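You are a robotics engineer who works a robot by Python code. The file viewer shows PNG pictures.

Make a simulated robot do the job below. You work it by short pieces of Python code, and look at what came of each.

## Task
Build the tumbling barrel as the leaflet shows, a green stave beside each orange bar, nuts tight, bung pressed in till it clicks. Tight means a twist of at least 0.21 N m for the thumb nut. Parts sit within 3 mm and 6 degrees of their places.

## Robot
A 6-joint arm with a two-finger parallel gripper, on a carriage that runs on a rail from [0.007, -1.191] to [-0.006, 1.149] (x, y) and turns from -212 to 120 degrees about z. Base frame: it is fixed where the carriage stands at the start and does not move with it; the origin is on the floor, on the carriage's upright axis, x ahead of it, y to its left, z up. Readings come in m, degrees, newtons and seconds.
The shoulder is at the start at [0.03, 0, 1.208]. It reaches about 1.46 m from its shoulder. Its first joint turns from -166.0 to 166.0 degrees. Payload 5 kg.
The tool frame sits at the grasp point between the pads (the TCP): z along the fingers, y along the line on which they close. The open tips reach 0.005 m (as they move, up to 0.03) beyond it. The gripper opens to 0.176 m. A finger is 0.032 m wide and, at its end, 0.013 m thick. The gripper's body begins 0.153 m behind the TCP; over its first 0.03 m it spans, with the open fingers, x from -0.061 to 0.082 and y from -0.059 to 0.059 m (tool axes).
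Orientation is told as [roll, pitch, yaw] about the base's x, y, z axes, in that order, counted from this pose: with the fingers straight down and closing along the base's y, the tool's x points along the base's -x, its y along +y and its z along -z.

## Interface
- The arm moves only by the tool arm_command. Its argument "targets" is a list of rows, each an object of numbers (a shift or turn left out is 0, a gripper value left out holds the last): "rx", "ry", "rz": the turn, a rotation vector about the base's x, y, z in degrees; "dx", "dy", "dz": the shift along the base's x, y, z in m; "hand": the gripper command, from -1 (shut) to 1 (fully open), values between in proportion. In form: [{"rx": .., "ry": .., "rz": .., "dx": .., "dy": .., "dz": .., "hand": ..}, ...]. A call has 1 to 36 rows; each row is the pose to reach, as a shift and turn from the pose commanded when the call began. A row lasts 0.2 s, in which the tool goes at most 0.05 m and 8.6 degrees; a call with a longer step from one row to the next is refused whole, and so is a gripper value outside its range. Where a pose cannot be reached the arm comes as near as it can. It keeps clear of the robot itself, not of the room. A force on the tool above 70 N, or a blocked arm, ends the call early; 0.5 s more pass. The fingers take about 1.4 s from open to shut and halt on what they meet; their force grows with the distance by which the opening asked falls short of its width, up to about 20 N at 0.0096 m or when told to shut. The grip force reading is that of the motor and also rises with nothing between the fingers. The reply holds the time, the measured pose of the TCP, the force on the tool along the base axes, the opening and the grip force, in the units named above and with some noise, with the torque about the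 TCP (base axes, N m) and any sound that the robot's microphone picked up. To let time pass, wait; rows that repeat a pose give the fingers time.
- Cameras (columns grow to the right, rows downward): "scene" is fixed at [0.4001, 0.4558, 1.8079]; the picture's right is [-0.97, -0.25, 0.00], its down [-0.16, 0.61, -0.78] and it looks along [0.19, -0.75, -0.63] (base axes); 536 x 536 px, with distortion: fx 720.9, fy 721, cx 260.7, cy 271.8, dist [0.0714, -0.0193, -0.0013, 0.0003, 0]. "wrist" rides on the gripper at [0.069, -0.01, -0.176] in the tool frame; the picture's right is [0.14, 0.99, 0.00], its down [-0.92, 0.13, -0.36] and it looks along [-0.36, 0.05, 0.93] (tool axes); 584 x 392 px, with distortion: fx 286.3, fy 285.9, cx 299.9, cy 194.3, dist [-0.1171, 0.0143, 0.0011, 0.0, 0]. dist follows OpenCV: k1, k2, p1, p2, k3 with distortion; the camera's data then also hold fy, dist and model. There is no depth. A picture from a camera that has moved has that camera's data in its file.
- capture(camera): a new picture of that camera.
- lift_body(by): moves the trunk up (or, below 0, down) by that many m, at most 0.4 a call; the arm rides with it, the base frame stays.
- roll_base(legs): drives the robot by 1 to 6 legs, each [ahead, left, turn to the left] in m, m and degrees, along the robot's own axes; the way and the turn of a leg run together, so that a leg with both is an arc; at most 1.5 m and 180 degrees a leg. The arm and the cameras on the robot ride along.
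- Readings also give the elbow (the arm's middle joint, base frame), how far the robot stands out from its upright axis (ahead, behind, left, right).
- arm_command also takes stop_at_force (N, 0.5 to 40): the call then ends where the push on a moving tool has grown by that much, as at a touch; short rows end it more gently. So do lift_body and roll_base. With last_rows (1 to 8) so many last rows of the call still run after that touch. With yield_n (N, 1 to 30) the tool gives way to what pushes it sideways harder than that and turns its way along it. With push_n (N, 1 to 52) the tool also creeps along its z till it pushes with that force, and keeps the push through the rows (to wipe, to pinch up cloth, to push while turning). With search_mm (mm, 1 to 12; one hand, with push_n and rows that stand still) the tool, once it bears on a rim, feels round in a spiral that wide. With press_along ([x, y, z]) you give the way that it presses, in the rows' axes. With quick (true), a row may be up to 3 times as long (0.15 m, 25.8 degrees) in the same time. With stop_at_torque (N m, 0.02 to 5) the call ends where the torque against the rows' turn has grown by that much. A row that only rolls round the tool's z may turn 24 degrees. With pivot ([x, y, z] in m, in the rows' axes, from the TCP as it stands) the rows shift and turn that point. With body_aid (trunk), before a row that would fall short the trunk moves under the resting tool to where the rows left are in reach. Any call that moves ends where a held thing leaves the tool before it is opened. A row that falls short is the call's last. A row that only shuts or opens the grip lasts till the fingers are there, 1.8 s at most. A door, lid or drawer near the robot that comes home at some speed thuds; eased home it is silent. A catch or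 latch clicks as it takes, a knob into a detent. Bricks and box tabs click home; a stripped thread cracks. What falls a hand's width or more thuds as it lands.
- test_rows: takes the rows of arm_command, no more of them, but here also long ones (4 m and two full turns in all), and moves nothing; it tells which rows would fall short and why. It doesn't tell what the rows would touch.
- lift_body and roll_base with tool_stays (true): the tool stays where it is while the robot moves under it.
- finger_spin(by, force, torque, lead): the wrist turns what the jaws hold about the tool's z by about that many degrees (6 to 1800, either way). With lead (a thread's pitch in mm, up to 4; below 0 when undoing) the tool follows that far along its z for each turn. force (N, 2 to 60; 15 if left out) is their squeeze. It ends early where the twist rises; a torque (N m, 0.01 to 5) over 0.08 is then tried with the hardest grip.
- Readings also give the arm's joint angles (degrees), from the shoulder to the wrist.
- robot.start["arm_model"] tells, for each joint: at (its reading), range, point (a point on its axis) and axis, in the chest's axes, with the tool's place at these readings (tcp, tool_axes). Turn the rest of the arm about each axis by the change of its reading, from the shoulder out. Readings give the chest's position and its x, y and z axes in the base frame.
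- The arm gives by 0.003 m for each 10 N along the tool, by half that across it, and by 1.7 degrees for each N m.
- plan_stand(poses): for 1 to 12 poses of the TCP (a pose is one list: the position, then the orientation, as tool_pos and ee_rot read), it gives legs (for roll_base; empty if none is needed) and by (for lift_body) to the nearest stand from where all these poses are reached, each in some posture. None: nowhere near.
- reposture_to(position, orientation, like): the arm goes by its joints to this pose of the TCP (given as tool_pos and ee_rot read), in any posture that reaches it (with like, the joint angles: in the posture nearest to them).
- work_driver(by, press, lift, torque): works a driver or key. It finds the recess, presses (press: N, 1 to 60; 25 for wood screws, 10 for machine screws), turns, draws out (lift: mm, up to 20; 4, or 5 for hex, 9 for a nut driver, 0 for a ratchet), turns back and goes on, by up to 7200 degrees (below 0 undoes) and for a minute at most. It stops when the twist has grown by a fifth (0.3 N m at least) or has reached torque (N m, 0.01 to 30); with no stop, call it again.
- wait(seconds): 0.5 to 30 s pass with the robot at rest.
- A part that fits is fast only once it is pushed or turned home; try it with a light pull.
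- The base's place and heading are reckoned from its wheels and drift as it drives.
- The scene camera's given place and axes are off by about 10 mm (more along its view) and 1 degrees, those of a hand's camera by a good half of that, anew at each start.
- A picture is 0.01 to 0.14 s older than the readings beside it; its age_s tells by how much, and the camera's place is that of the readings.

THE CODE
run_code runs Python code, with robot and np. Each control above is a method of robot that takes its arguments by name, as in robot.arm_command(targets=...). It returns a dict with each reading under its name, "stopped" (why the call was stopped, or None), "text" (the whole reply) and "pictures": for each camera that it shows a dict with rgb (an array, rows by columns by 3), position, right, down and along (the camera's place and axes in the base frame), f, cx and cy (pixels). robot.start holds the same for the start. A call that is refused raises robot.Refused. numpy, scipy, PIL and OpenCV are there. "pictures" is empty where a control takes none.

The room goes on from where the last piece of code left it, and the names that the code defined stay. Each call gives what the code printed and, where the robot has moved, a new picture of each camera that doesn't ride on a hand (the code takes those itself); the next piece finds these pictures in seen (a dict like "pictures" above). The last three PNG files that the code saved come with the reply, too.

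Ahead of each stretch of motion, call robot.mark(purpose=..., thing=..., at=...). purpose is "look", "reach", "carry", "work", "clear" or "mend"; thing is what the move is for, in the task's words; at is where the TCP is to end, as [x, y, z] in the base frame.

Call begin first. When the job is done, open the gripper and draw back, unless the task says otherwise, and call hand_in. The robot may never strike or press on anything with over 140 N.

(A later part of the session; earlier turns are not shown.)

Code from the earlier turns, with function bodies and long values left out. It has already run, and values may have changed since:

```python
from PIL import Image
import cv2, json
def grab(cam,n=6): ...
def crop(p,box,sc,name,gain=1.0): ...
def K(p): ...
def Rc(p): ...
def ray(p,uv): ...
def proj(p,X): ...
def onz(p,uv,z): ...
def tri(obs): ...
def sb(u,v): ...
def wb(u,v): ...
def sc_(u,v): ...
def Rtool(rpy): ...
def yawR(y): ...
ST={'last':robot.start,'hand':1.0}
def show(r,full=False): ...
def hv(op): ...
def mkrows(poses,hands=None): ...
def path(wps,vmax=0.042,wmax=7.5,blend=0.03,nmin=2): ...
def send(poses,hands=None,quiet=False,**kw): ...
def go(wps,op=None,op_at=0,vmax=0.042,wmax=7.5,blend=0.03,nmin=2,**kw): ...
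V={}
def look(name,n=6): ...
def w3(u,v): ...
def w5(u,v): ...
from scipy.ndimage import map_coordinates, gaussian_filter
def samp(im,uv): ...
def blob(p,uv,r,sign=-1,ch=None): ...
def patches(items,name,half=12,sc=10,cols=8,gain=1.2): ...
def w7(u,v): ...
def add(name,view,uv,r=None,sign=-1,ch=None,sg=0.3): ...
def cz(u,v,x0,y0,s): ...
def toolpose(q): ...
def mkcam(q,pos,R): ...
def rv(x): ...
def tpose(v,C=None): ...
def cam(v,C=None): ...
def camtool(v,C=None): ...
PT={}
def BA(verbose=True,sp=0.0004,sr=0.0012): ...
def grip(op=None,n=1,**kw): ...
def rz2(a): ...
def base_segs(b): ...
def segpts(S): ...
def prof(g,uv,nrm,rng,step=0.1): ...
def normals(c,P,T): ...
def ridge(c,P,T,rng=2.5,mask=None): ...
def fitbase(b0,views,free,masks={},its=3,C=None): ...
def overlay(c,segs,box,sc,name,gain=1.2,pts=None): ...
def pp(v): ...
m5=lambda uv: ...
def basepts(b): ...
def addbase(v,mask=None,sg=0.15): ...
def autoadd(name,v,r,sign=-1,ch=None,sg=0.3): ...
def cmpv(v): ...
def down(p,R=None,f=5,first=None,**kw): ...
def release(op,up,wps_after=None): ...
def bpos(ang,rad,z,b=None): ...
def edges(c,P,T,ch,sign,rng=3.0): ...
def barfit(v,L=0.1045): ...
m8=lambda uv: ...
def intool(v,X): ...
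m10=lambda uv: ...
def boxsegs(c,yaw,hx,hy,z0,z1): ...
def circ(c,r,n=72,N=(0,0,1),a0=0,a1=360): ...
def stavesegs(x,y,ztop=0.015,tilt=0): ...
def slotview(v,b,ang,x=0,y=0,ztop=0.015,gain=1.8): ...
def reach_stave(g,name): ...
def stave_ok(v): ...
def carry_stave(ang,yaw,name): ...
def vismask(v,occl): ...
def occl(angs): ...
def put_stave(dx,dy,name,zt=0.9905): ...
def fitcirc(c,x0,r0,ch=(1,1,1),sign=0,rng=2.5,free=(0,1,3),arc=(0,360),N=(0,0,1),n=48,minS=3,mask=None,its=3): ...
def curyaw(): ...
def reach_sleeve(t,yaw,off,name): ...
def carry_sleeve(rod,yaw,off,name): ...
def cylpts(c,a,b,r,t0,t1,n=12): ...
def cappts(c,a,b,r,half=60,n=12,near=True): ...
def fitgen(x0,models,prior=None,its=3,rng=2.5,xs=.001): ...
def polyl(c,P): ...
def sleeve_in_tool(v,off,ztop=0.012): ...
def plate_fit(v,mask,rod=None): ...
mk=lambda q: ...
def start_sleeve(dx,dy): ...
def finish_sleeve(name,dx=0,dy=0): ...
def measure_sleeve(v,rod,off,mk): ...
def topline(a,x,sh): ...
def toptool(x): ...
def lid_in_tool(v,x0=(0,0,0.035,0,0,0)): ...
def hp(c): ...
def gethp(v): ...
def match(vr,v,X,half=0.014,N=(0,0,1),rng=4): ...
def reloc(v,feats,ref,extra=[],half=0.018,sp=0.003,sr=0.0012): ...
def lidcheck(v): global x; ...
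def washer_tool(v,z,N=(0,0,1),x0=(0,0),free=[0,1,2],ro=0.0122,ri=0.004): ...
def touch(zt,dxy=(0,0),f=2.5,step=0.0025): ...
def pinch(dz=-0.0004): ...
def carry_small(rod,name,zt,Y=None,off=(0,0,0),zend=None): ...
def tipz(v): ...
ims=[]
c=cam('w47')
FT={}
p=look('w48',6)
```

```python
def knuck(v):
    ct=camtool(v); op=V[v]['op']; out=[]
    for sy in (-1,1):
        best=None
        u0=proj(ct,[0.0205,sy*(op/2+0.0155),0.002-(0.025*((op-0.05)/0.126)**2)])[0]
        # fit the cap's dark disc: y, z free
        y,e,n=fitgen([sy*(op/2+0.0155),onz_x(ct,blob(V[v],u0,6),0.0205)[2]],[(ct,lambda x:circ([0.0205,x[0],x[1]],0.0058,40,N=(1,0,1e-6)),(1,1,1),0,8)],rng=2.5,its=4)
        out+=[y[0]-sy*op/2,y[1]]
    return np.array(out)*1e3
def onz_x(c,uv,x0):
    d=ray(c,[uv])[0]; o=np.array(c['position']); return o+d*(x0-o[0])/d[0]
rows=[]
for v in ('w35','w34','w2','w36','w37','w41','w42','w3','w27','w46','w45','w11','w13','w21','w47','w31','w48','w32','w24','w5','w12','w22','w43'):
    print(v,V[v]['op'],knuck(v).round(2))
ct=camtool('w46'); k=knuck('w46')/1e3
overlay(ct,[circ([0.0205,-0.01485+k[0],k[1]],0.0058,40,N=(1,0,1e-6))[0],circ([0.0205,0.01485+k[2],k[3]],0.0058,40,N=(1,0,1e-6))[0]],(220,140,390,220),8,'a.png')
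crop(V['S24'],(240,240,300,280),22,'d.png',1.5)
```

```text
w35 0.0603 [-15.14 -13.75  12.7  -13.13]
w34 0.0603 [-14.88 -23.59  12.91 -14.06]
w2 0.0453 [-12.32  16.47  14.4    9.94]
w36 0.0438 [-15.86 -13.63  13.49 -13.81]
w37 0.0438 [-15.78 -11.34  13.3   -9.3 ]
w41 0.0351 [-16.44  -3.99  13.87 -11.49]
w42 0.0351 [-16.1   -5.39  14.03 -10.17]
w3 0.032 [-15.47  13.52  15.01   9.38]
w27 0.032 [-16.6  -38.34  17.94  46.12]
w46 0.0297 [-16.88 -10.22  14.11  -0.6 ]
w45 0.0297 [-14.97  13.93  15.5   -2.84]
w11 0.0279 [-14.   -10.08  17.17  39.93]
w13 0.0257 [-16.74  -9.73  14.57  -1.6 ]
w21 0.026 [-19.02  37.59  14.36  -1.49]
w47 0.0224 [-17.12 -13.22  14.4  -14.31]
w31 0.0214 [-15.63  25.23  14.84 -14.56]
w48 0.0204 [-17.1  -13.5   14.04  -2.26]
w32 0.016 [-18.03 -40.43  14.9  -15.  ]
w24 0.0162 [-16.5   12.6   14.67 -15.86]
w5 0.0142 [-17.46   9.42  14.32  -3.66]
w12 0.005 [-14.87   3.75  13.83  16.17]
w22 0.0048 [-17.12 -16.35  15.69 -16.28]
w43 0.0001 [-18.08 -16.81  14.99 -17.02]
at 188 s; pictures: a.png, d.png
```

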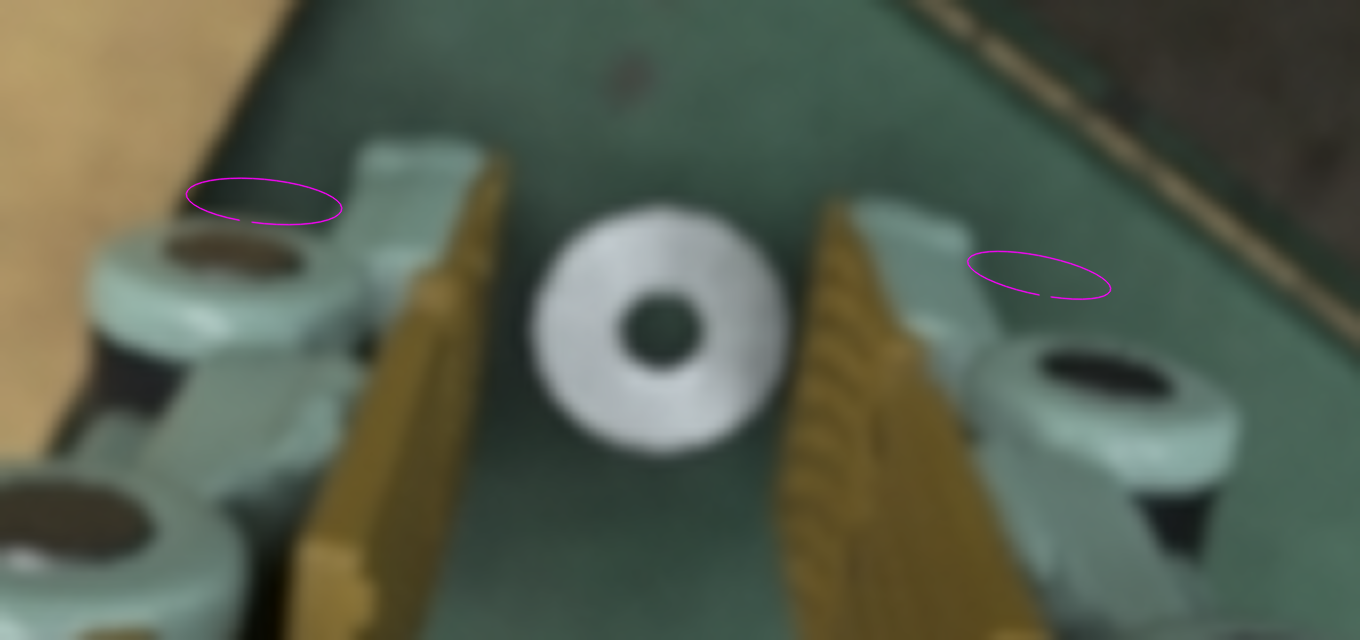

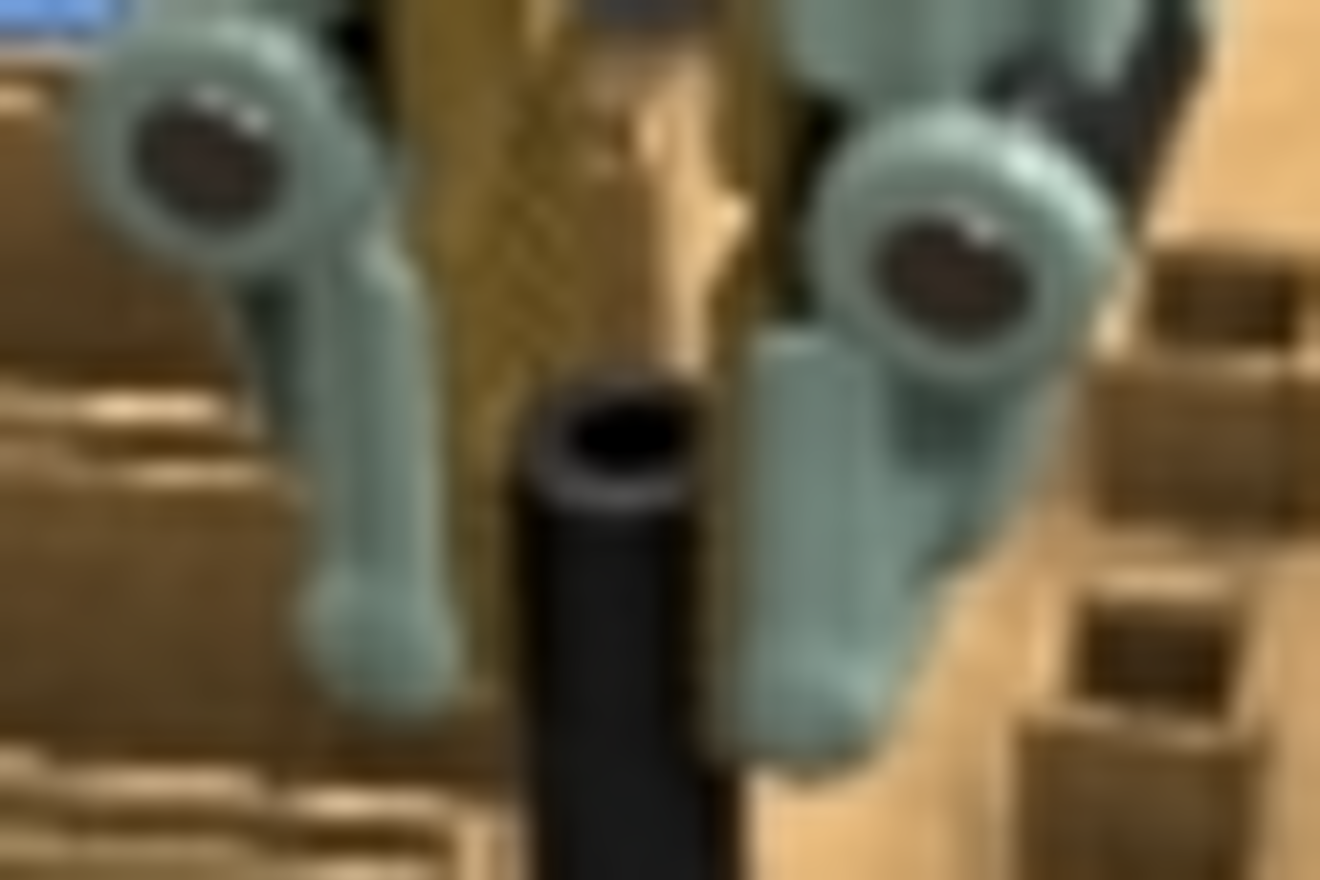

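```python
ct=camtool('w46'); print(onz_x(ct,(248.7,171.4),0.0205),onz_x(ct,(357.7,186.2),0.0205))
def knuck(v):
    ct=camtool(v); op=V[v]['op']; out=[]
    for sy,x0 in ((-1,-0.0175),(1,0.0145)):
        y,e,n=fitgen([sy*op/2+x0,-0.0145],[(ct,lambda x:circ([0.0205,x[0],x[1]],0.0049,40,N=(1,0,1e-6)),(0,1,1),1*SG,8)],rng=2.0,its=5)
        out+=[y[0]-sy*op/2,y[1],e/1e3]
    return np.array(out)*1e3
for SG in (1,-1): print(SG,knuck('w46'))
SG=1 if knuck('w46')[2]<0.3 else -1
SG=0
def knuck2(v):
    ct=camtool(v); op=V[v]['op']; out=[]
    for sy,x0 in ((-1,-0.0175),(1,0.0145)):
        u=proj(ct,[0.0205,sy*op/2+x0,-0.0145])[0]; g=V[v]['f32'][...,1]
        for it in range(6):
            a=np.linspace(-11,11,45); b=np.linspace(-3.8,3.8,25); A,B_=np.meshgrid(a,b); m=(A/11)**2+(B_/3.8)**2<=1
            U=u[0]+A*0.99-B_*0.12; W_=u[1]+A*0.12+B_*0.99; val=map_coordinates(g,[W_,U],order=1); thr=(val[m].min()+np.percentile(val[m],90))/2; w=np.clip(thr-val,0,None)*m
            u=np.array([(w*U).sum(),(w*W_).sum()])/w.sum()
        q=onz_x(ct,u,0.0205); out+=[q[1]-sy*op/2,q[2]]
    return np.array(out)*1e3
for v in ('w35','w34','w2','w36','w37','w41','w42','w3','w27','w46','w45','w11','w13','w21','w47','w31','w48','w32','w24','w5','w12','w22','w43'):
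    k=knuck2(v); print(v,V[v]['op'],k.round(2),round((k[1]+k[3])/2,2))
```

```text
[ 0.0205 -0.0317 -0.0242] [ 0.0205  0.0301 -0.0236]
1 [-16.8613 -18.9917   0.27    14.8573 -16.5238   0.49  ]
-1 [-18.0683 -11.0397   0.48    13.0862 -11.5864   0.41  ]
w35 0.0603 [-15.76 -23.38  14.   -23.28] -23.33
w34 0.0603 [-15.77 -23.46  14.05 -23.29] -23.38
w2 0.0453 [-16.02 -23.26  14.52 -23.17] -23.22
w36 0.0438 [-16.2  -23.15  14.51 -23.22] -23.19
w37 0.0438 [-16.   -23.23  14.63 -23.23] -23.23
w41 0.0351 [-13.84  -6.99  15.15 -23.44] -15.21
w42 0.0351 [-14.45  -6.84  15.2  -23.43] -15.13
w3 0.032 [-19.6   -5.32  15.09 -23.67] -14.49
w27 0.032 [-16.7  -23.77  14.96 -23.72] -23.75
w46 0.0297 [-18.78  -7.77  15.32 -23.62] -15.69
w45 0.0297 [-16.08  -7.46  14.23 -23.56] -15.51
w11 0.0279 [-16.47  -5.65  15.26 -23.68] -14.66
w13 0.0257 [-19.69  -5.6   15.    -5.46] -5.53
w21 0.026 [-16.85 -23.87  14.98  -5.07] -14.47
w47 0.0224 [-23.2   -9.79  15.4  -24.08] -16.93
w31 0.0214 [-16.85 -24.51  15.38 -24.32] -24.41
w48 0.0204 [-24.03 -10.2   15.12 -24.29] -17.25
w32 0.016 [-16.86 -24.8   12.91  -8.12] -16.46
w24 0.0162 [-16.57 -24.55  14.89 -24.51] -24.53
w5 0.0142 [-17.32  -1.24  14.58  -4.48] -2.86
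w12 0.005 [-17.37 -25.67  15.72 -25.63] -25.65
w22 0.0048 [-24.52 -12.27  14.15  -9.94] -11.1
w43 0.0001 [-16.38 -11.56  13.09 -11.79] -11.68
at 188 s; pictures: none, as the robot has not moved
```

```python
robot.mark(purpose='mend',thing='first washer',at=[0.511,-0.5715,0.879])
p0=ST['p'].copy(); R=ST['R']; d=R@np.array([0,-0.0014,0])
r=send([(p0+d+[0,0,0.001],R)]*3,[hv(0.031)]*3)
r=send([(ST['p']+[0,0,-0.002],R)]*5,push_n=5)
p=look('w49',6); print(washer_tool('w49',0.03)); crop(p,(220,100,400,240),5,'a.png',1.1)
reloc('w49',list(FT),'w47',half=0.01,sr=0.002); print((tpose('w49')[0]-tpose('w47')[0])*1e3, 'torque in tool',R.T@np.array(r['wrist_torque']))
```

```text
t 188.6 pos [0.5117, -0.5716, 0.8853] rot [0.0, -0.1, 28.5] F [0.1, 0.4, -0.3] T [0.04, 0.0, -0.03] open 0.0308 ff 0.0 J [37.6, 41.2, 0.0, 126.4, 0.0, 12.4, -66.0] stop None
    {'mean force': [-0.05, -0.02, -0.01], "joints allow a turn about the tool's z of": [240.0, -110.0]}
    err mm [ 0.532  -0.0697  1.3   ]
t 189.8 pos [0.5111, -0.5717, 0.878] rot [0.0, -0.1, 28.5] F [-0.2, 1.2, 6.2] T [0.0, 0.01, -0.01] open 0.0308 ff 0.1 J [37.6, 41.7, 0.0, 126.4, 0.0, 11.9, -66.0] stop None
    {'mean force': [-0.18, 0.05, 2.27], "joints allow a turn about the tool's z of": [240.0, -110.0]}
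    err mm [0. 0. 0.]
(array([ 0.0005, -0.0002,  0.0295]), 0.1, [48, 24])
reloc w49 12 [-0.6858 -0.5629  0.9912] [ 0.0176 -0.0263 -0.2018] res [-0.02  0.01  0.09  0.   -0.12  0.04  0.02 -0.04  0.02  0.05  0.07  0.   -0.18 -0.17  0.45  0.18 -0.12 -0.02  0.02  0.    0.03  0.01 -0.2  -0.07]
[ 0.9305 -1.1077 -0.4319] torque in tool [-0.0048  0.0088  0.01  ]
at 190 s; pictures: scene, a.png
```

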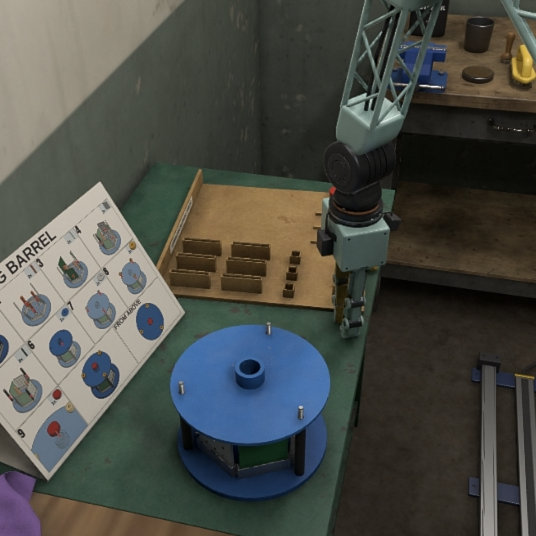

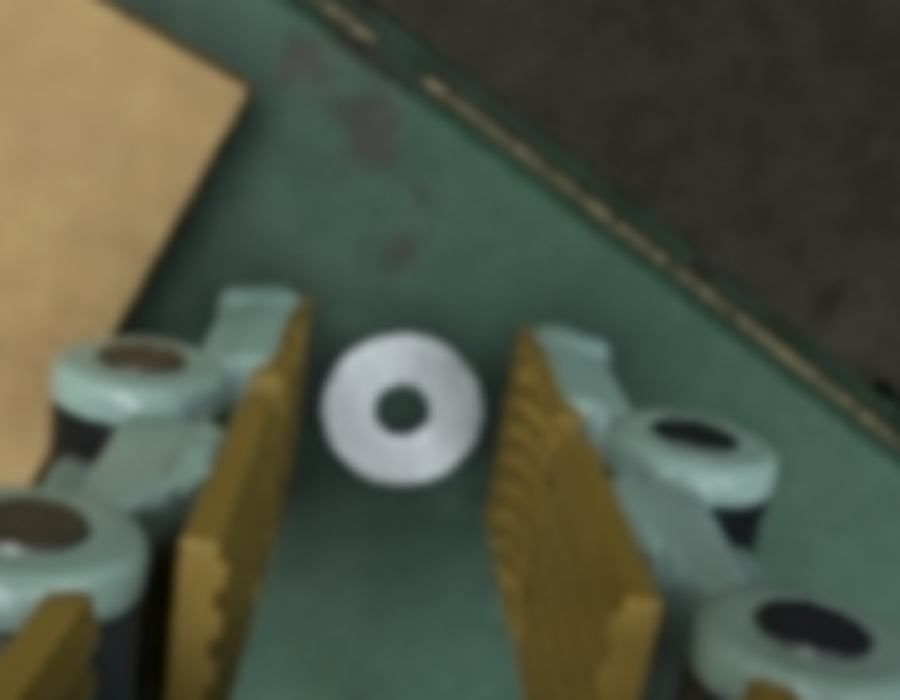

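```python
q=ST['p'].copy()
r=send([(q,R)]*3,[hv(0.0265),hv(0.0228),None])
p=look('w50',6); print(washer_tool('w50',0.03)); crop(p,(265,150,340,205),10,'a.png',1.4)
reloc('w50',list(FT),'w47',half=0.01,sr=0.002); print((tpose('w50')[0]-tpose('w47')[0])*1e3, 'torque in tool',R.T@np.array(r['wrist_torque']))
```

```text
t 191.0 pos [0.5123, -0.5721, 0.8798] rot [0.0, -0.1, 28.5] F [0.8, 0.1, 6.8] T [0.03, -0.01, 0.02] open 0.0214 ff 0.6 J [37.6, 41.6, 0.0, 126.4, 0.1, 12.0, -66.0] stop None
    {'mean force': [0.0, -0.11, 5.58], "joints allow a turn about the tool's z of": [240.0, -110.0]}
    err mm [ 1.2 -0.4  1.8]
(array([-0.0006, -0.0001,  0.0331]), 0.2, [47, 24])
reloc w50 12 [1.0231 1.1943 0.4924] [-0.0369 -0.0631 -0.1507] res [-0.06  0.02  0.02  0.01 -0.03 -0.01 -0.   -0.08 -0.01  0.01  0.11  0.04 -0.21 -0.16  0.48  0.33 -0.12 -0.06  0.02 -0.05  0.09  0.03 -0.21 -0.05]
[ 0.9278 -1.1656  0.1779] torque in tool [-0.0216 -0.0231 -0.02  ]
at 191 s; pictures: scene, a.png
```

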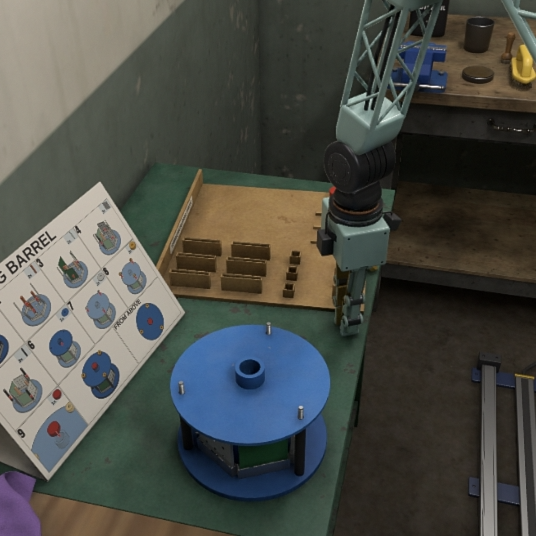

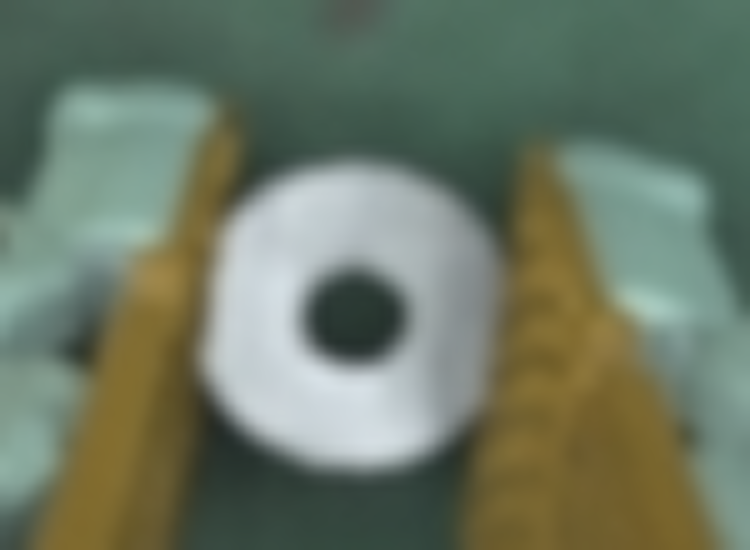

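```python
def level(v,r):
    p=look(v,6); w=washer_tool(v,0.03); crop(p,(265,150,340,205),10,'a.png',1.4)
    import io,contextlib
    with contextlib.redirect_stdout(io.StringIO()): reloc(v,list(FT),'w47',half=0.01,sr=0.002)
    h=(tpose(v)[0]-tpose('w47')[0])*1e3; rr=np.interp(r['opening'],[0.016,0.0224,0.026,0.030,0.035,0.05],[1.45,0.95,0.68,0.45,0.22,0])
    print('washer',w,'level',round(h[2]+rr,2),'torque in tool',ST['R'].T@np.array(r['wrist_torque']))
q=ST['p'].copy()
r=send([(q+[0,0,0.0045],R),(q+[0,0,0.0045],R)],[None,hv(0.0285)])
r=send([(ST['p']+[0,0,-0.002],R)]*5,push_n=3.5); level('w51',r)
r=grip(0.0240); level('w52',r)
```

```text
t 191.7 pos [0.5124, -0.571, 0.8812] rot [0.0, -0.1, 28.5] F [0.8, -0.7, 0.1] T [-0.01, -0.01, 0.01] open 0.0286 ff 0.0 J [37.6, 41.5, 0.0, 126.4, 0.1, 12.1, -66.0] stop None
    {"joints allow a turn about the tool's z of": [240.0, -110.0]}
    err mm [ 1.3  0.7 -1.3]
t 192.9 pos [0.513, -0.5723, 0.8799] rot [0.0, -0.1, 28.5] F [0.1, -0.3, 2.8] T [0.02, 0.0, 0.01] open 0.0286 ff 0.0 J [37.6, 41.7, 0.0, 126.4, 0.0, 11.9, -66.0] stop None
    {'mean force': [-0.14, 0.36, 3.38], "joints allow a turn about the tool's z of": [240.0, -110.0]}
    err mm [0. 0. 0.]
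washer (array([ 0.0004, -0.0003,  0.0293]), 0.1, [48, 24]) level -0.03 torque in tool [-0.0176 -0.0095 -0.01  ]
t 193.5 pos [0.5129, -0.5723, 0.8797] rot [0.0, -0.1, 28.5] F [0.3, -0.1, 2.3] T [0.01, 0.01, 0.01] open 0.0243 ff 0.0 J [37.6, 41.7, 0.0, 126.4, 0.0, 11.9, -66.0] stop None
    {'mean force': [-0.25, 0.45, 2.42], "joints allow a turn about the tool's z of": [240.0, -110.0]}
    err mm [-0.1  0.  -0.2]
washer (array([ 0.0001, -0.0003,  0.0301]), 0.11, [48, 24]) level 0.05 torque in tool [-0.0136  0.004  -0.01  ]
at 194 s; pictures: scene, a.png
```

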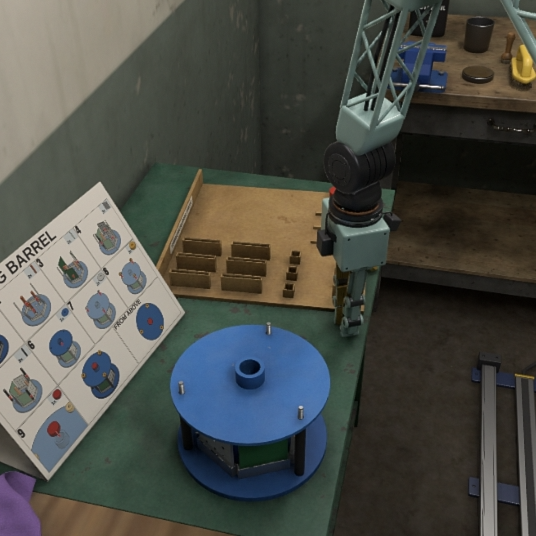

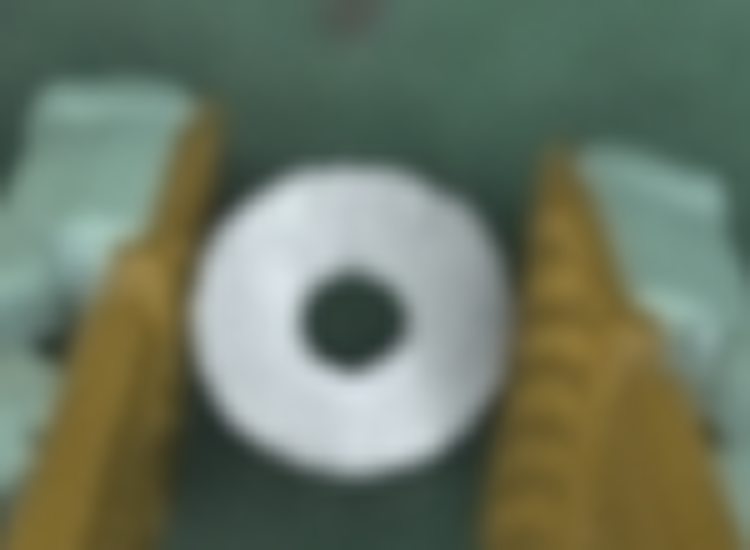

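```python
r=grip(0.0230); level('w53',r); print(r['text'])
```

```text
t 194.1 pos [0.5136, -0.572, 0.8801] rot [0.0, -0.1, 28.5] F [-0.8, 0.9, 6.9] T [-0.01, 0.02, -0.02] open 0.0207 ff 1.6 J [37.6, 41.6, 0.0, 126.4, 0.1, 12.0, -66.0] stop None
    {'mean force': [0.34, 0.11, 4.86], "joints allow a turn about the tool's z of": [240.0, -110.0]}
    err mm [0.6 0.3 0.2]
washer (array([-0.0006, -0.0002,  0.0333]), 0.2, [47, 24]) level 1.47 torque in tool [-0.0008  0.0223  0.02  ]
t: 194.1
tool_pos: [0.5136, -0.572, 0.8801]
ee_rot: [0.0, -0.1, 28.5]
force: [-0.8, 0.9, 6.9]
mean force: [0.34, 0.11, 4.86]
wrist_torque: [-0.01, 0.02, -0.02]
opening: 0.0207
finger_force: 1.6
joint angles: [37.6, 41.6, 0.0, 126.4, 0.1, 12.0, -66.0]
elbow: [0.4008, -0.4871, 1.6649]
joints allow a turn about the tool's z of: [240.0, -110.0]
trunk travel left (down, up): [-0.175, 0.175]
robot x, y, heading: [0.0009, -0.2022, 0.0]
stands out: [0.579, 0.247, 1.583, 1.218]
chest position: [0.001, -0.2028, 1.2094]
chest axes: [[1.0, 0.0021, 0.0001], [-0.0021, 1.0, -0.0001], [-0.0001, 0.0001, 1.0]]
at 194 s; pictures: scene, a.png
```

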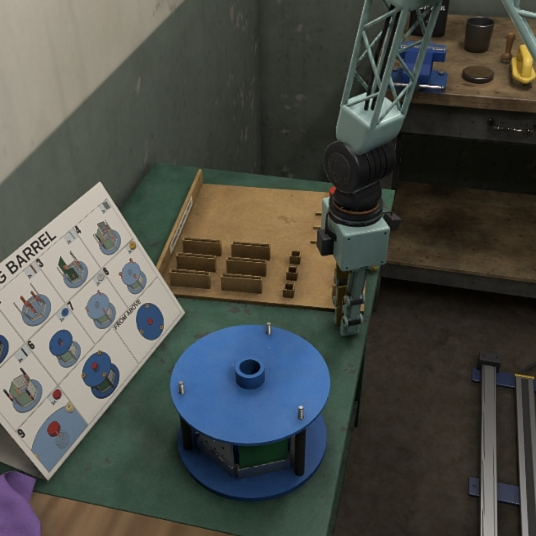

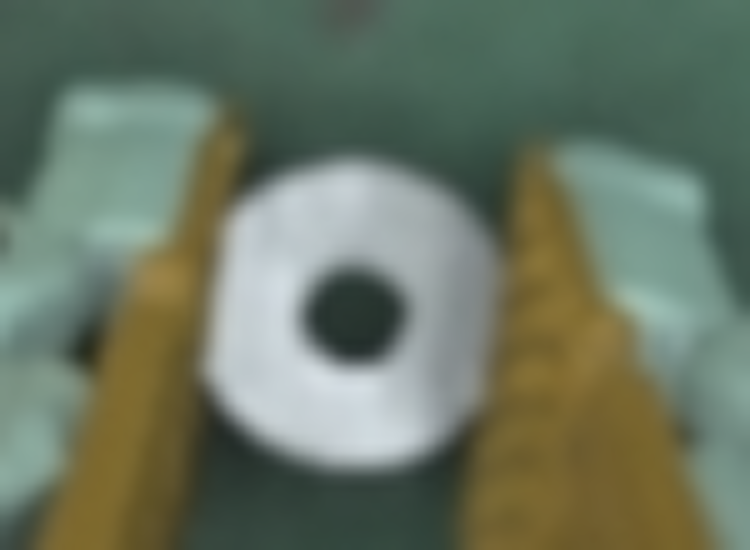

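```python
def feat_tool(v,vr,box,z):
    """shift (tool mm) of a finger patch between two pictures"""
    x0,y0,x1,y1=box; a=V[vr]['f32'][y0:y1,x0:x1].astype(np.float32); b=V[v]['f32'][y0-6:y1+6,x0-8:x1+8].astype(np.float32)
    a=cv2.resize(a,None,fx=8,fy=8,interpolation=cv2.INTER_CUBIC); b=cv2.resize(b,None,fx=8,fy=8,interpolation=cv2.INTER_CUBIC)
    m=cv2.matchTemplate(b,a,cv2.TM_CCOEFF_NORMED); j,i=np.unravel_index(m.argmax(),m.shape); s=np.array([i/8-8,j/8-6]); u=np.array([(x0+x1)/2,(y0+y1)/2]); ct=camtool(v)
    return ((onz(ct,[u+s],z)-onz(ct,[u],z))[0,:2]*1e3).round(2)
BX={'Ltip':((270,157,288,170),0.028),'Lknu':((240,165,268,182),-0.024),'Lprox':((215,200,255,225),-0.07),'Rtip':((320,163,338,175),0.028),'Rknu':((338,180,366,197),-0.024),'Rprox':((352,217,392,240),-0.07)}
for v in ('w31','w48','w47','w50','w53','w52','w51','w13','w49'):
    print(v,V[v]['op'],'half change',round((V[v]['op']-V['w48']['op'])*500,2),{k:feat_tool(v,'w48',*b).tolist() for k,b in BX.items()})
crop(V['w53'],(200,140,400,260),7,'a.png',1.3)
```

```text
w31 0.0214 half change 0.5 {'Ltip': [3.67, -6.33], 'Lknu': [-0.93, -1.39], 'Lprox': [-0.01, -0.83], 'Rtip': [0.31, 0.79], 'Rknu': [-0.17, 0.91], 'Rprox': [-0.28, 1.0]}
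w48 0.0204 half change 0.0 {'Ltip': [0.0, 0.0], 'Lknu': [0.0, 0.0], 'Lprox': [0.0, 0.0], 'Rtip': [0.0, 0.0], 'Rknu': [0.0, 0.0], 'Rprox': [0.0, 0.0]}
w47 0.0224 half change 1.0 {'Ltip': [0.11, -1.22], 'Lknu': [0.05, -0.7], 'Lprox': [0.14, -0.99], 'Rtip': [0.0, 1.32], 'Rknu': [0.08, 1.07], 'Rprox': [0.1, 1.12]}
w50 0.0214 half change 0.5 {'Ltip': [0.1, -0.66], 'Lknu': [-0.01, -0.07], 'Lprox': [0.08, -0.62], 'Rtip': [0.03, 0.84], 'Rknu': [0.03, 0.72], 'Rprox': [0.09, 0.63]}
w53 0.0207 half change 0.15 {'Ltip': [0.03, -0.47], 'Lknu': [0.01, 0.07], 'Lprox': [0.05, -0.42], 'Rtip': [0.0, 0.66], 'Rknu': [0.07, 0.49], 'Rprox': [0.07, 0.47]}
w52 0.0243 half change 1.95 {'Ltip': [0.17, -2.15], 'Lknu': [-0.01, -1.12], 'Lprox': [0.16, -1.97], 'Rtip': [0.06, 2.34], 'Rknu': [0.14, 2.01], 'Rprox': [0.16, 1.98]}
w51 0.0286 half change 4.1 {'Ltip': [0.26, -4.19], 'Lknu': [-0.08, -3.14], 'Lprox': [0.35, -3.33], 'Rtip': [0.06, 4.33], 'Rknu': [0.19, 3.9], 'Rprox': [0.35, 3.41]}
w13 0.0257 half change 2.65 {'Ltip': [0.54, -2.93], 'Lknu': [0.19, -2.75], 'Lprox': [0.3, -2.55], 'Rtip': [0.52, 2.82], 'Rknu': [0.05, 2.9], 'Rprox': [0.25, 2.67]}
w49 0.0308 half change 5.2 {'Ltip': [0.25, -5.58], 'Lknu': [-0.05, -4.48], 'Lprox': [0.64, -3.34], 'Rtip': [0.16, 5.63], 'Rknu': [0.23, 4.62], 'Rprox': [0.59, 3.35]}
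at 194 s; pictures: a.png
```

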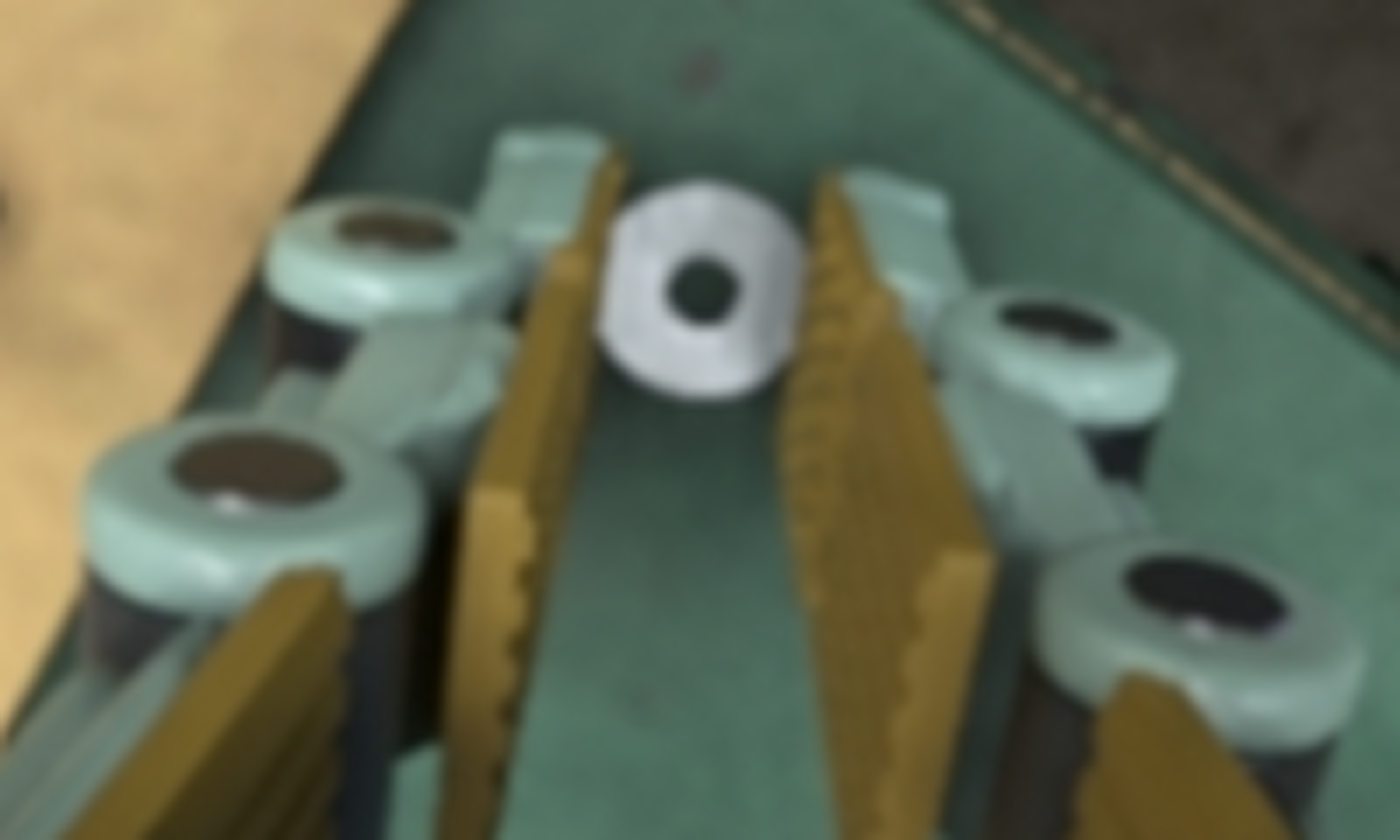

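```python
q=ST['p'].copy()
r=send([(q+[0,0,0.005],R),(q+[0,0,0.005],R)],[None,hv(0.0233)]); level('w54',r)
```

```text
t 195.1 pos [0.5136, -0.5722, 0.8821] rot [0.0, -0.1, 28.5] F [0.2, -1.1, 0.0] T [-0.02, -0.03, -0.01] open 0.0228 ff 0.0 J [37.6, 41.4, 0.0, 126.5, 0.1, 12.1, -66.0] stop None
    {"joints allow a turn about the tool's z of": [240.0, -110.0]}
    err mm [ 0.6  0.1 -2.8]
washer (array([-0.0003, -0.0003,  0.0345]), 0.2, [48, 24]) level 3.46 torque in tool [ 0.0319 -0.0168  0.01  ]
at 195 s; pictures: scene, a.png
```

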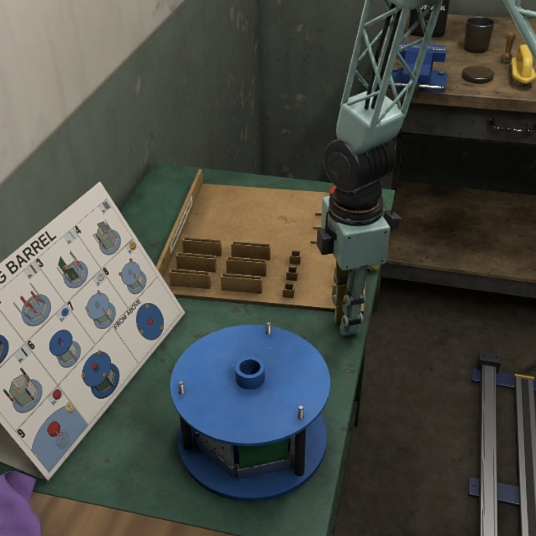

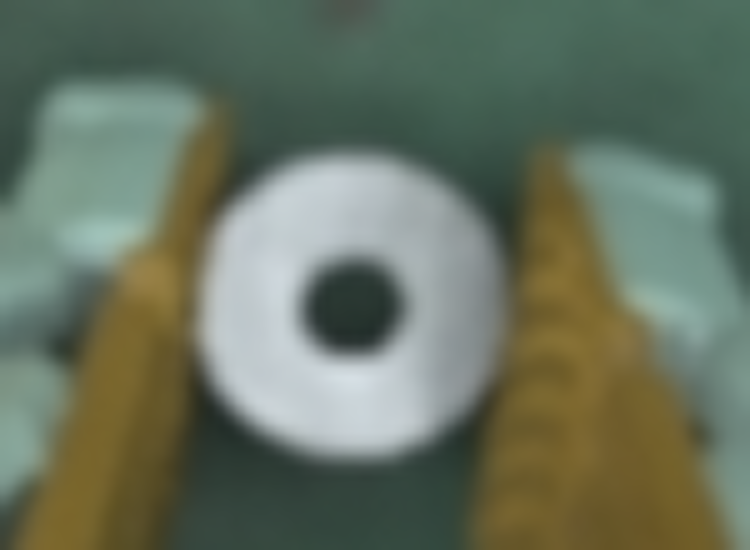

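```python
r=send([(ST['p']+[0,0,-0.002],R)]*6,push_n=20); level('w55',r)
```

```text
t 196.5 pos [0.5125, -0.5715, 0.8786] rot [0.0, -0.1, 28.5] F [-1.1, 1.0, 20.6] T [0.09, 0.06, -0.01] open 0.0234 ff 1.4 J [37.6, 41.8, 0.0, 126.3, 0.1, 11.9, -66.0] stop None
    {'mean force': [-0.75, 0.39, 19.93], "joints allow a turn about the tool's z of": [240.0, -110.0]}
    err mm [0. 0. 0.]
washer (array([-0.0004,  0.    ,  0.031 ]), 0.2, [48, 24]) level -0.06 torque in tool [-0.1077  0.0098  0.01  ]
at 197 s; pictures: scene, a.png
```

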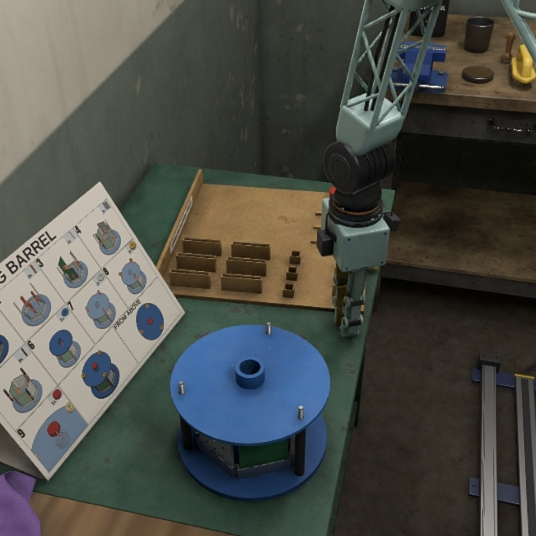

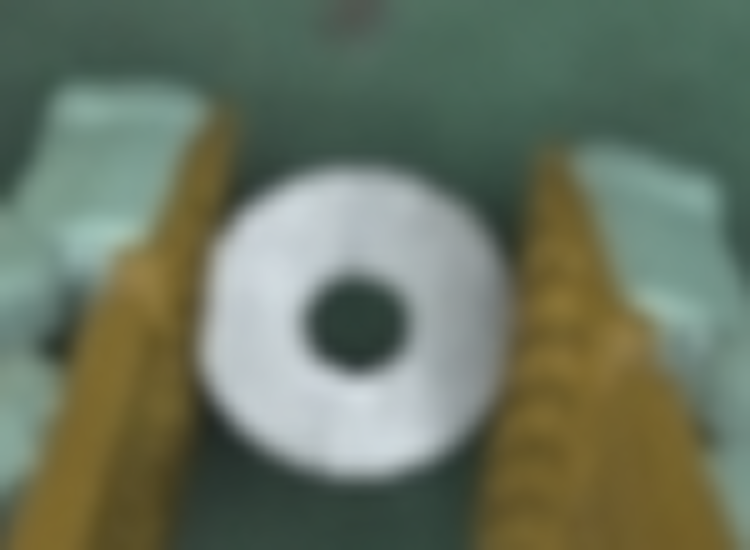

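```python
robot.mark(purpose='carry',thing='first washer',at=[0.615,-0.383,1.02])
r=go([(ST['p']+[0,0,0.028],ST['R'])],vmax=0.008)
p=look('w56',6); print(washer_tool('w56',0.031)); crop(p,(220,100,400,240),6,'a.png',1.2)
```

```text
t 198.0 pos [0.5122, -0.5712, 0.9016] rot [-0.1, -0.1, 28.5] F [-1.1, -0.2, 0.0] T [0.02, -0.01, -0.04] open 0.023 ff 0.2 J [37.5, 39.6, 0.0, 126.4, 0.0, 13.9, -65.9] stop None
    {"joints allow a turn about the tool's z of": [240.0, -110.0]}
    err mm [-0.3  0.3 -5. ]
(array([-0.0045,  0.0002,  0.0424]), 0.65, [14, 14])
at 198 s; pictures: scene, a.png
```

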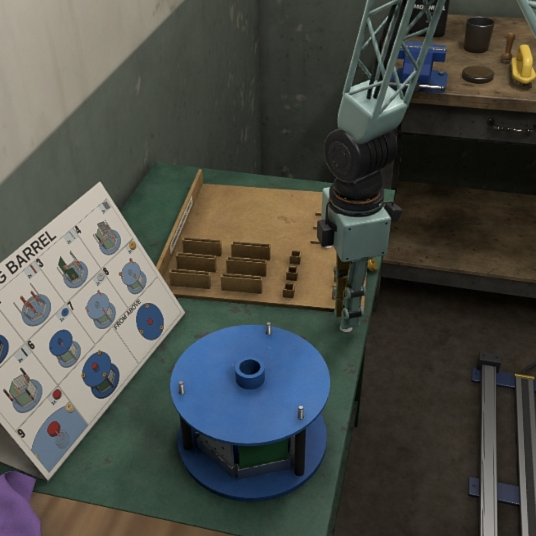

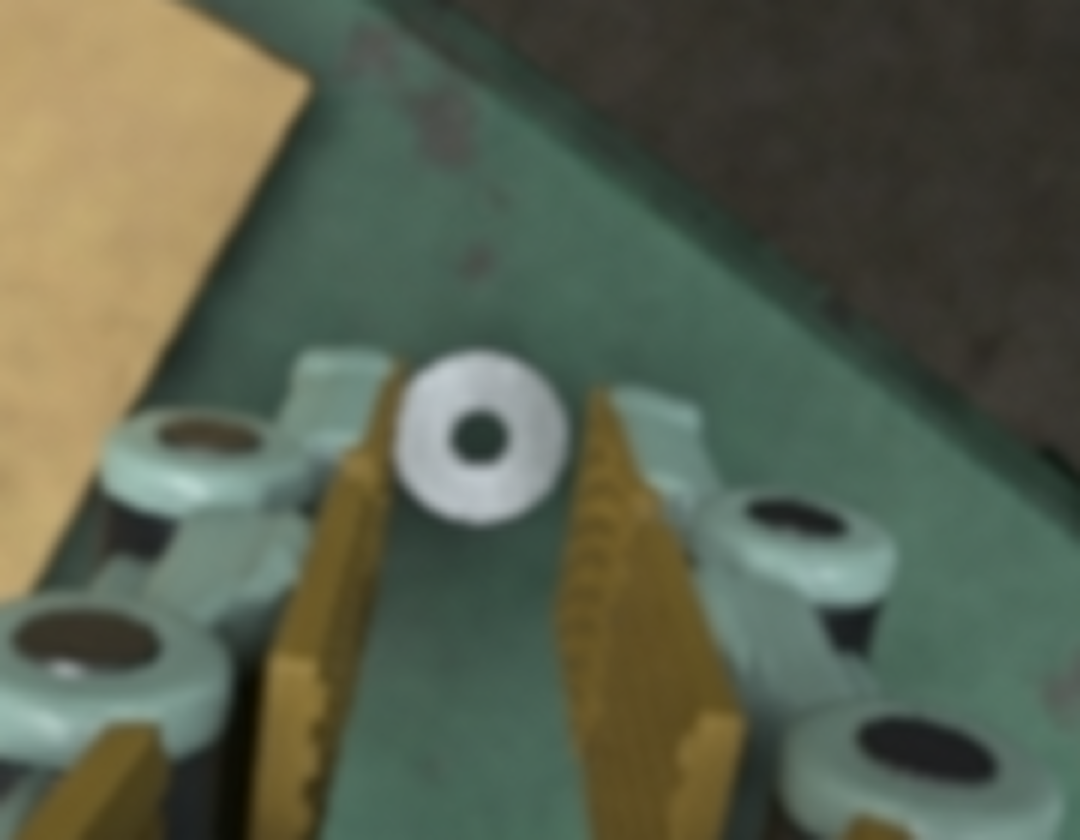

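```python
ST['p'][2]=0.9016
print(washer_tool('w56',0.052),washer_tool('w56',0.052,free=[0,1]))
for v in ('w56','w54','w52','w55'):
    reloc(v,list(FT),'w47',half=0.01,sr=0.002); tp,tR=tpose(v); print(v,tp,fitcirc(cam(v),[0.513,-0.572,0.849],0.004,free=(0,1),rng=4))
# outline of the washer, to see its facets
c=cam('w49'); ct=camtool('w49'); w=washer_tool('w49',0.03)[0]; P_,T_=circ(w,0.012,120); q,n,ok,s=edges(ct,P_,T_,(1,1,1),0,3); X=onz(ct,q,w[2]); rr=np.linalg.norm(X[:,:2]-w[:2],axis=1)*1e3
F=np.abs(np.fft.rfft(rr-rr.mean()))/60; print(rr.mean(),rr.min(),rr.max(),{k:round(F[k],3) for k in range(2,33) if F[k]>0.015})
```

```text
(array([ 0.0004, -0.0007,  0.0524]), 0.11, [48, 24]) (array([ 0.0005, -0.0007,  0.052 ]), 0.1, [48, 24])
reloc w56 11 [-0.0417 -0.5962  0.7381] [ 0.0552 -0.4142 -0.203 ] res [ 0.18  0.09  0.07  0.14  0.16 -0.13  0.09 -0.1   0.1  -0.18  0.09 -0.26 -0.23 -0.12 -0.04  0.13  0.04  0.11 -0.15 -0.04 -1.02  0.81]
w56 [ 0.512  -0.5711  0.9011] (array([ 0.5122, -0.572 ,  0.849 ,  0.004 ]), 0.11, 48)
reloc w54 12 [ 0.5981 -0.7228 -0.6918] [ 0.0507 -0.0875 -0.1634] res [ 0.    0.05  0.05  0.06 -0.02  0.    0.05 -0.07 -0.02 -0.07  0.03 -0.   -0.15 -0.04  0.17  0.02 -0.03  0.02  0.03 -0.03  0.13 -0.   -0.34  0.05]
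w54 [ 0.5119 -0.5719  0.8829] (array([ 0.5121, -0.5722,  0.849 ,  0.004 ]), 0.18, 48)
reloc w52 12 [-0.455  -1.1298  1.1316] [-0.1046 -0.0672 -0.1468] res [-0.03  0.01  0.04  0.01 -0.02  0.   -0.08 -0.06 -0.02 -0.    0.04 -0.01 -0.16 -0.06  0.41  0.24 -0.03 -0.14 -0.03 -0.02  0.03  0.06 -0.14 -0.07]
w52 [ 0.5121 -0.572   0.8796] (array([ 0.5122, -0.5722,  0.849 ,  0.004 ]), 0.12, 48)
reloc w55 12 [ 0.8651 -2.0699 -0.3207] [-0.0881 -0.1029 -0.1451] res [-0.02  0.    0.05  0.   -0.   -0.06 -0.07  0.   -0.06 -0.    0.06  0.06 -0.25 -0.07  0.57  0.37 -0.06 -0.2  -0.01 -0.02  0.04  0.06 -0.18 -0.13]
w55 [ 0.5121 -0.5722  0.8794] (array([ 0.5123, -0.5721,  0.849 ,  0.004 ]), 0.11, 48)
12.219357636281423 11.999999999706844 12.41394061093674 {2: np.float64(0.034), 3: np.float64(0.032), 4: np.float64(0.031), 5: np.float64(0.037), 6: np.float64(0.039), 7: np.float64(0.023), 8: np.float64(0.026), 9: np.float64(0.046), 13: np.float64(0.02), 14: np.float64(0.025), 22: np.float64(0.017)}
at 198 s; pictures: none, as the robot has not moved
```

```python
robot.mark(purpose='mend',thing='first washer',at=[0.514,-0.593,0.879])
Y=yawR(95.6); wpos=np.array([0.5127,-0.5724,0]); g=wpos-Y@[0.024,0,0]; g[2]=0.8835
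r=go([(g+[0,-0.004,0.02],Y),(g,Y)],blend=0.01,op=0.0225)
p=look('w57',6); print(washer_tool('w57',0.034,x0=(0.024,0)),washer_tool('w57',0.034,x0=(0.024,0),free=[0,1])); crop(p,(200,40,420,240),5,'a.png',1.2)
```

```text
t 200.7 pos [0.5114, -0.5481, 0.8825] rot [0.0, 0.0, 95.5] F [-0.8, 1.0, 0.7] T [-0.01, 0.0, 0.01] open 0.0231 ff 0.0 J [35.8, 41.0, 0.0, 128.3, -0.3, 10.8, -130.9] stop None
    {"joints allow a turn about the tool's z of": [300.0, -40.0]}
    err mm [ 1.042   0.4145 -1.    ]
(array([0.0233, 0.0012, 0.0328]), 0.1, [48, 24]) (array([0.0231, 0.0013, 0.034 ]), 0.1, [48, 24])
at 201 s; pictures: scene, a.png
```

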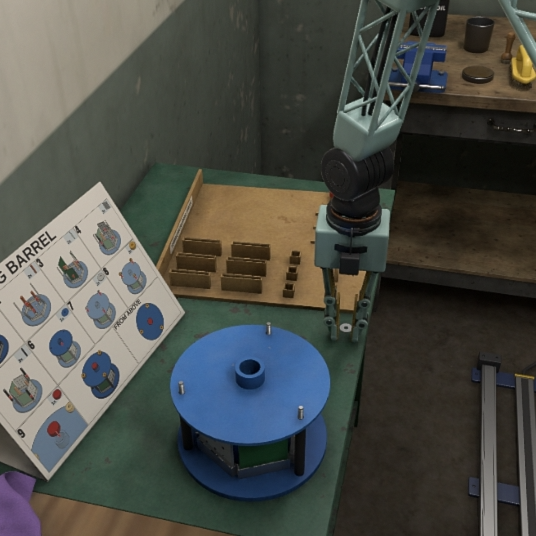

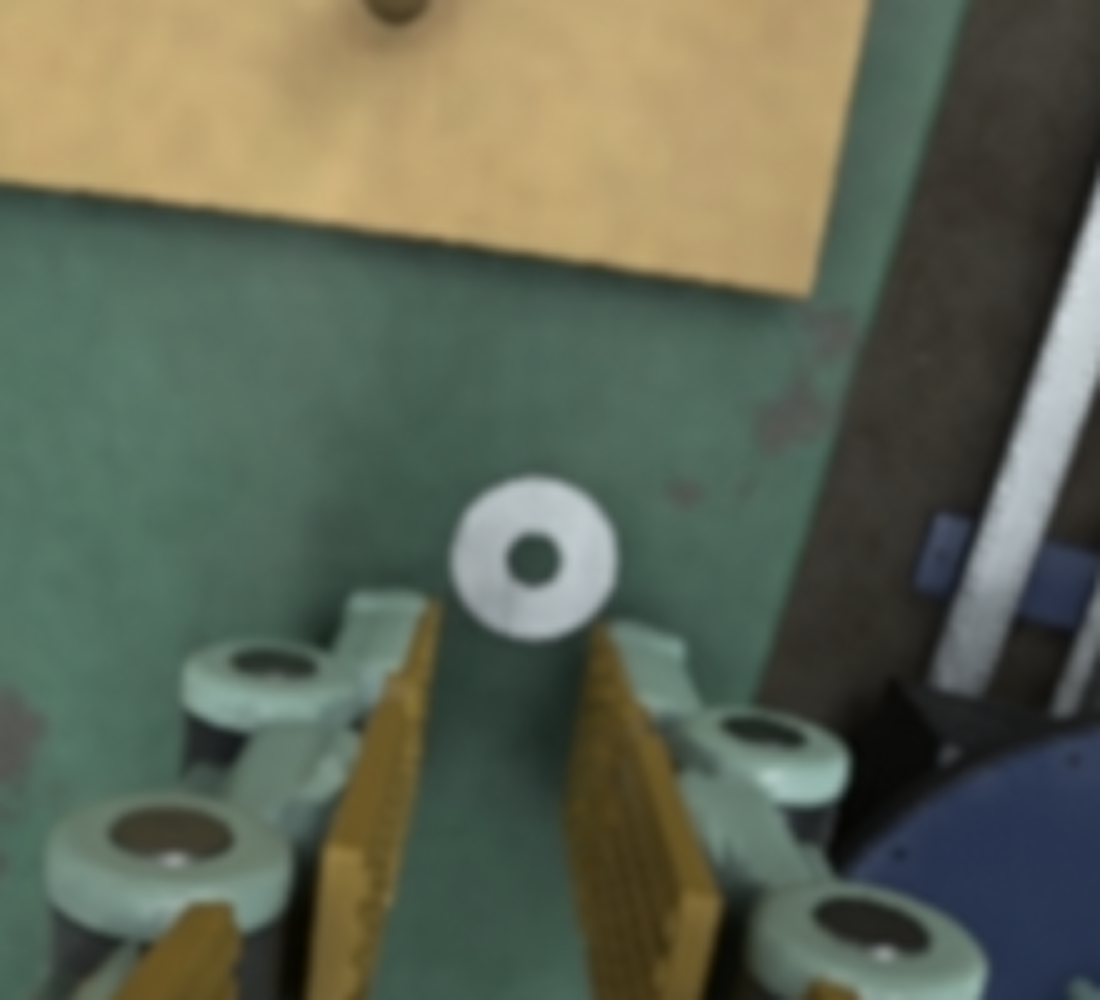

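```python
ct=camtool('w57'); Wl=onz(ct,[cz(200,207,200,40,5),cz(800,295,200,40,5)],0.0255); print('wall in tool',Wl)
r=grip(0.0220); assert 0.021<r['opening']<0.0228
xw=Wl[:,0].mean(); s=xw-0.0205; print('slide',s)
p0=ST['p'].copy(); R=ST['R']; n=12
ps=[(p0+R@[0,0.001,0.002],R)]*3+[(p0+R@[s*(i+1)/n,0.001,0.002],R) for i in range(n)]+[(p0+R@[s,0.001,0.002],R)]
r=send(ps,push_n=3); print(r['text'])
p=look('w58',6); print(washer_tool('w58',0.030,x0=(0.009,0))); crop(p,(240,110,370,220),9,'a.png',1.3)
```

```text
wall in tool [[ 0.0665 -0.0505  0.0255]
 [ 0.0668  0.031   0.0255]]
t 201.5 pos [0.5115, -0.5483, 0.8825] rot [0.0, 0.1, 95.5] F [-0.2, -0.1, 0.5] T [0.02, -0.03, 0.0] open 0.0222 ff 0.0 J [35.8, 41.0, 0.0, 128.3, -0.3, 10.7, -131.0] stop None
    {'mean force': [-0.53, 0.42, -0.11], "joints allow a turn about the tool's z of": [300.0, -40.0]}
    err mm [ 1.142   0.2145 -1.    ]
slide 0.04613363880618168
t 205.0 pos [0.5146, -0.5921, 0.8803] rot [0.1, -0.2, 95.5] F [-1.7, 6.0, 3.4] T [0.0, -0.04, -0.01] open 0.0222 ff 0.5 J [39.1, 42.1, 0.0, 124.5, 0.5, 13.7, -135.0] stop None
    {"joints allow a turn about the tool's z of": [310.0, -40.0]}
    err mm [0. 0. 0.]
t: 205.0
tool_pos: [0.5146, -0.5921, 0.8803]
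ee_rot: [0.1, -0.2, 95.5]
force: [-1.7, 6.0, 3.4]
wrist_torque: [0.0, -0.04, -0.01]
opening: 0.0222
finger_force: 0.5
joint angles: [39.1, 42.1, 0.0, 124.5, 0.5, 13.7, -135.0]
elbow: [0.393, -0.4963, 1.6584]
joints allow a turn about the tool's z of: [310.0, -40.0]
trunk travel left (down, up): [-0.175, 0.175]
robot x, y, heading: [0.0008, -0.2022, 0.0]
stands out: [0.581, 0.247, 1.583, 1.218]
chest position: [0.001, -0.2026, 1.2093]
chest axes: [[1.0, 0.0021, 0.0001], [-0.0021, 1.0, -0.0003], [-0.0001, 0.0003, 1.0]]
(array([0.007 , 0.0004, 0.0329]), 0.72, [20, 13])
at 205 s; pictures: scene, a.png
```

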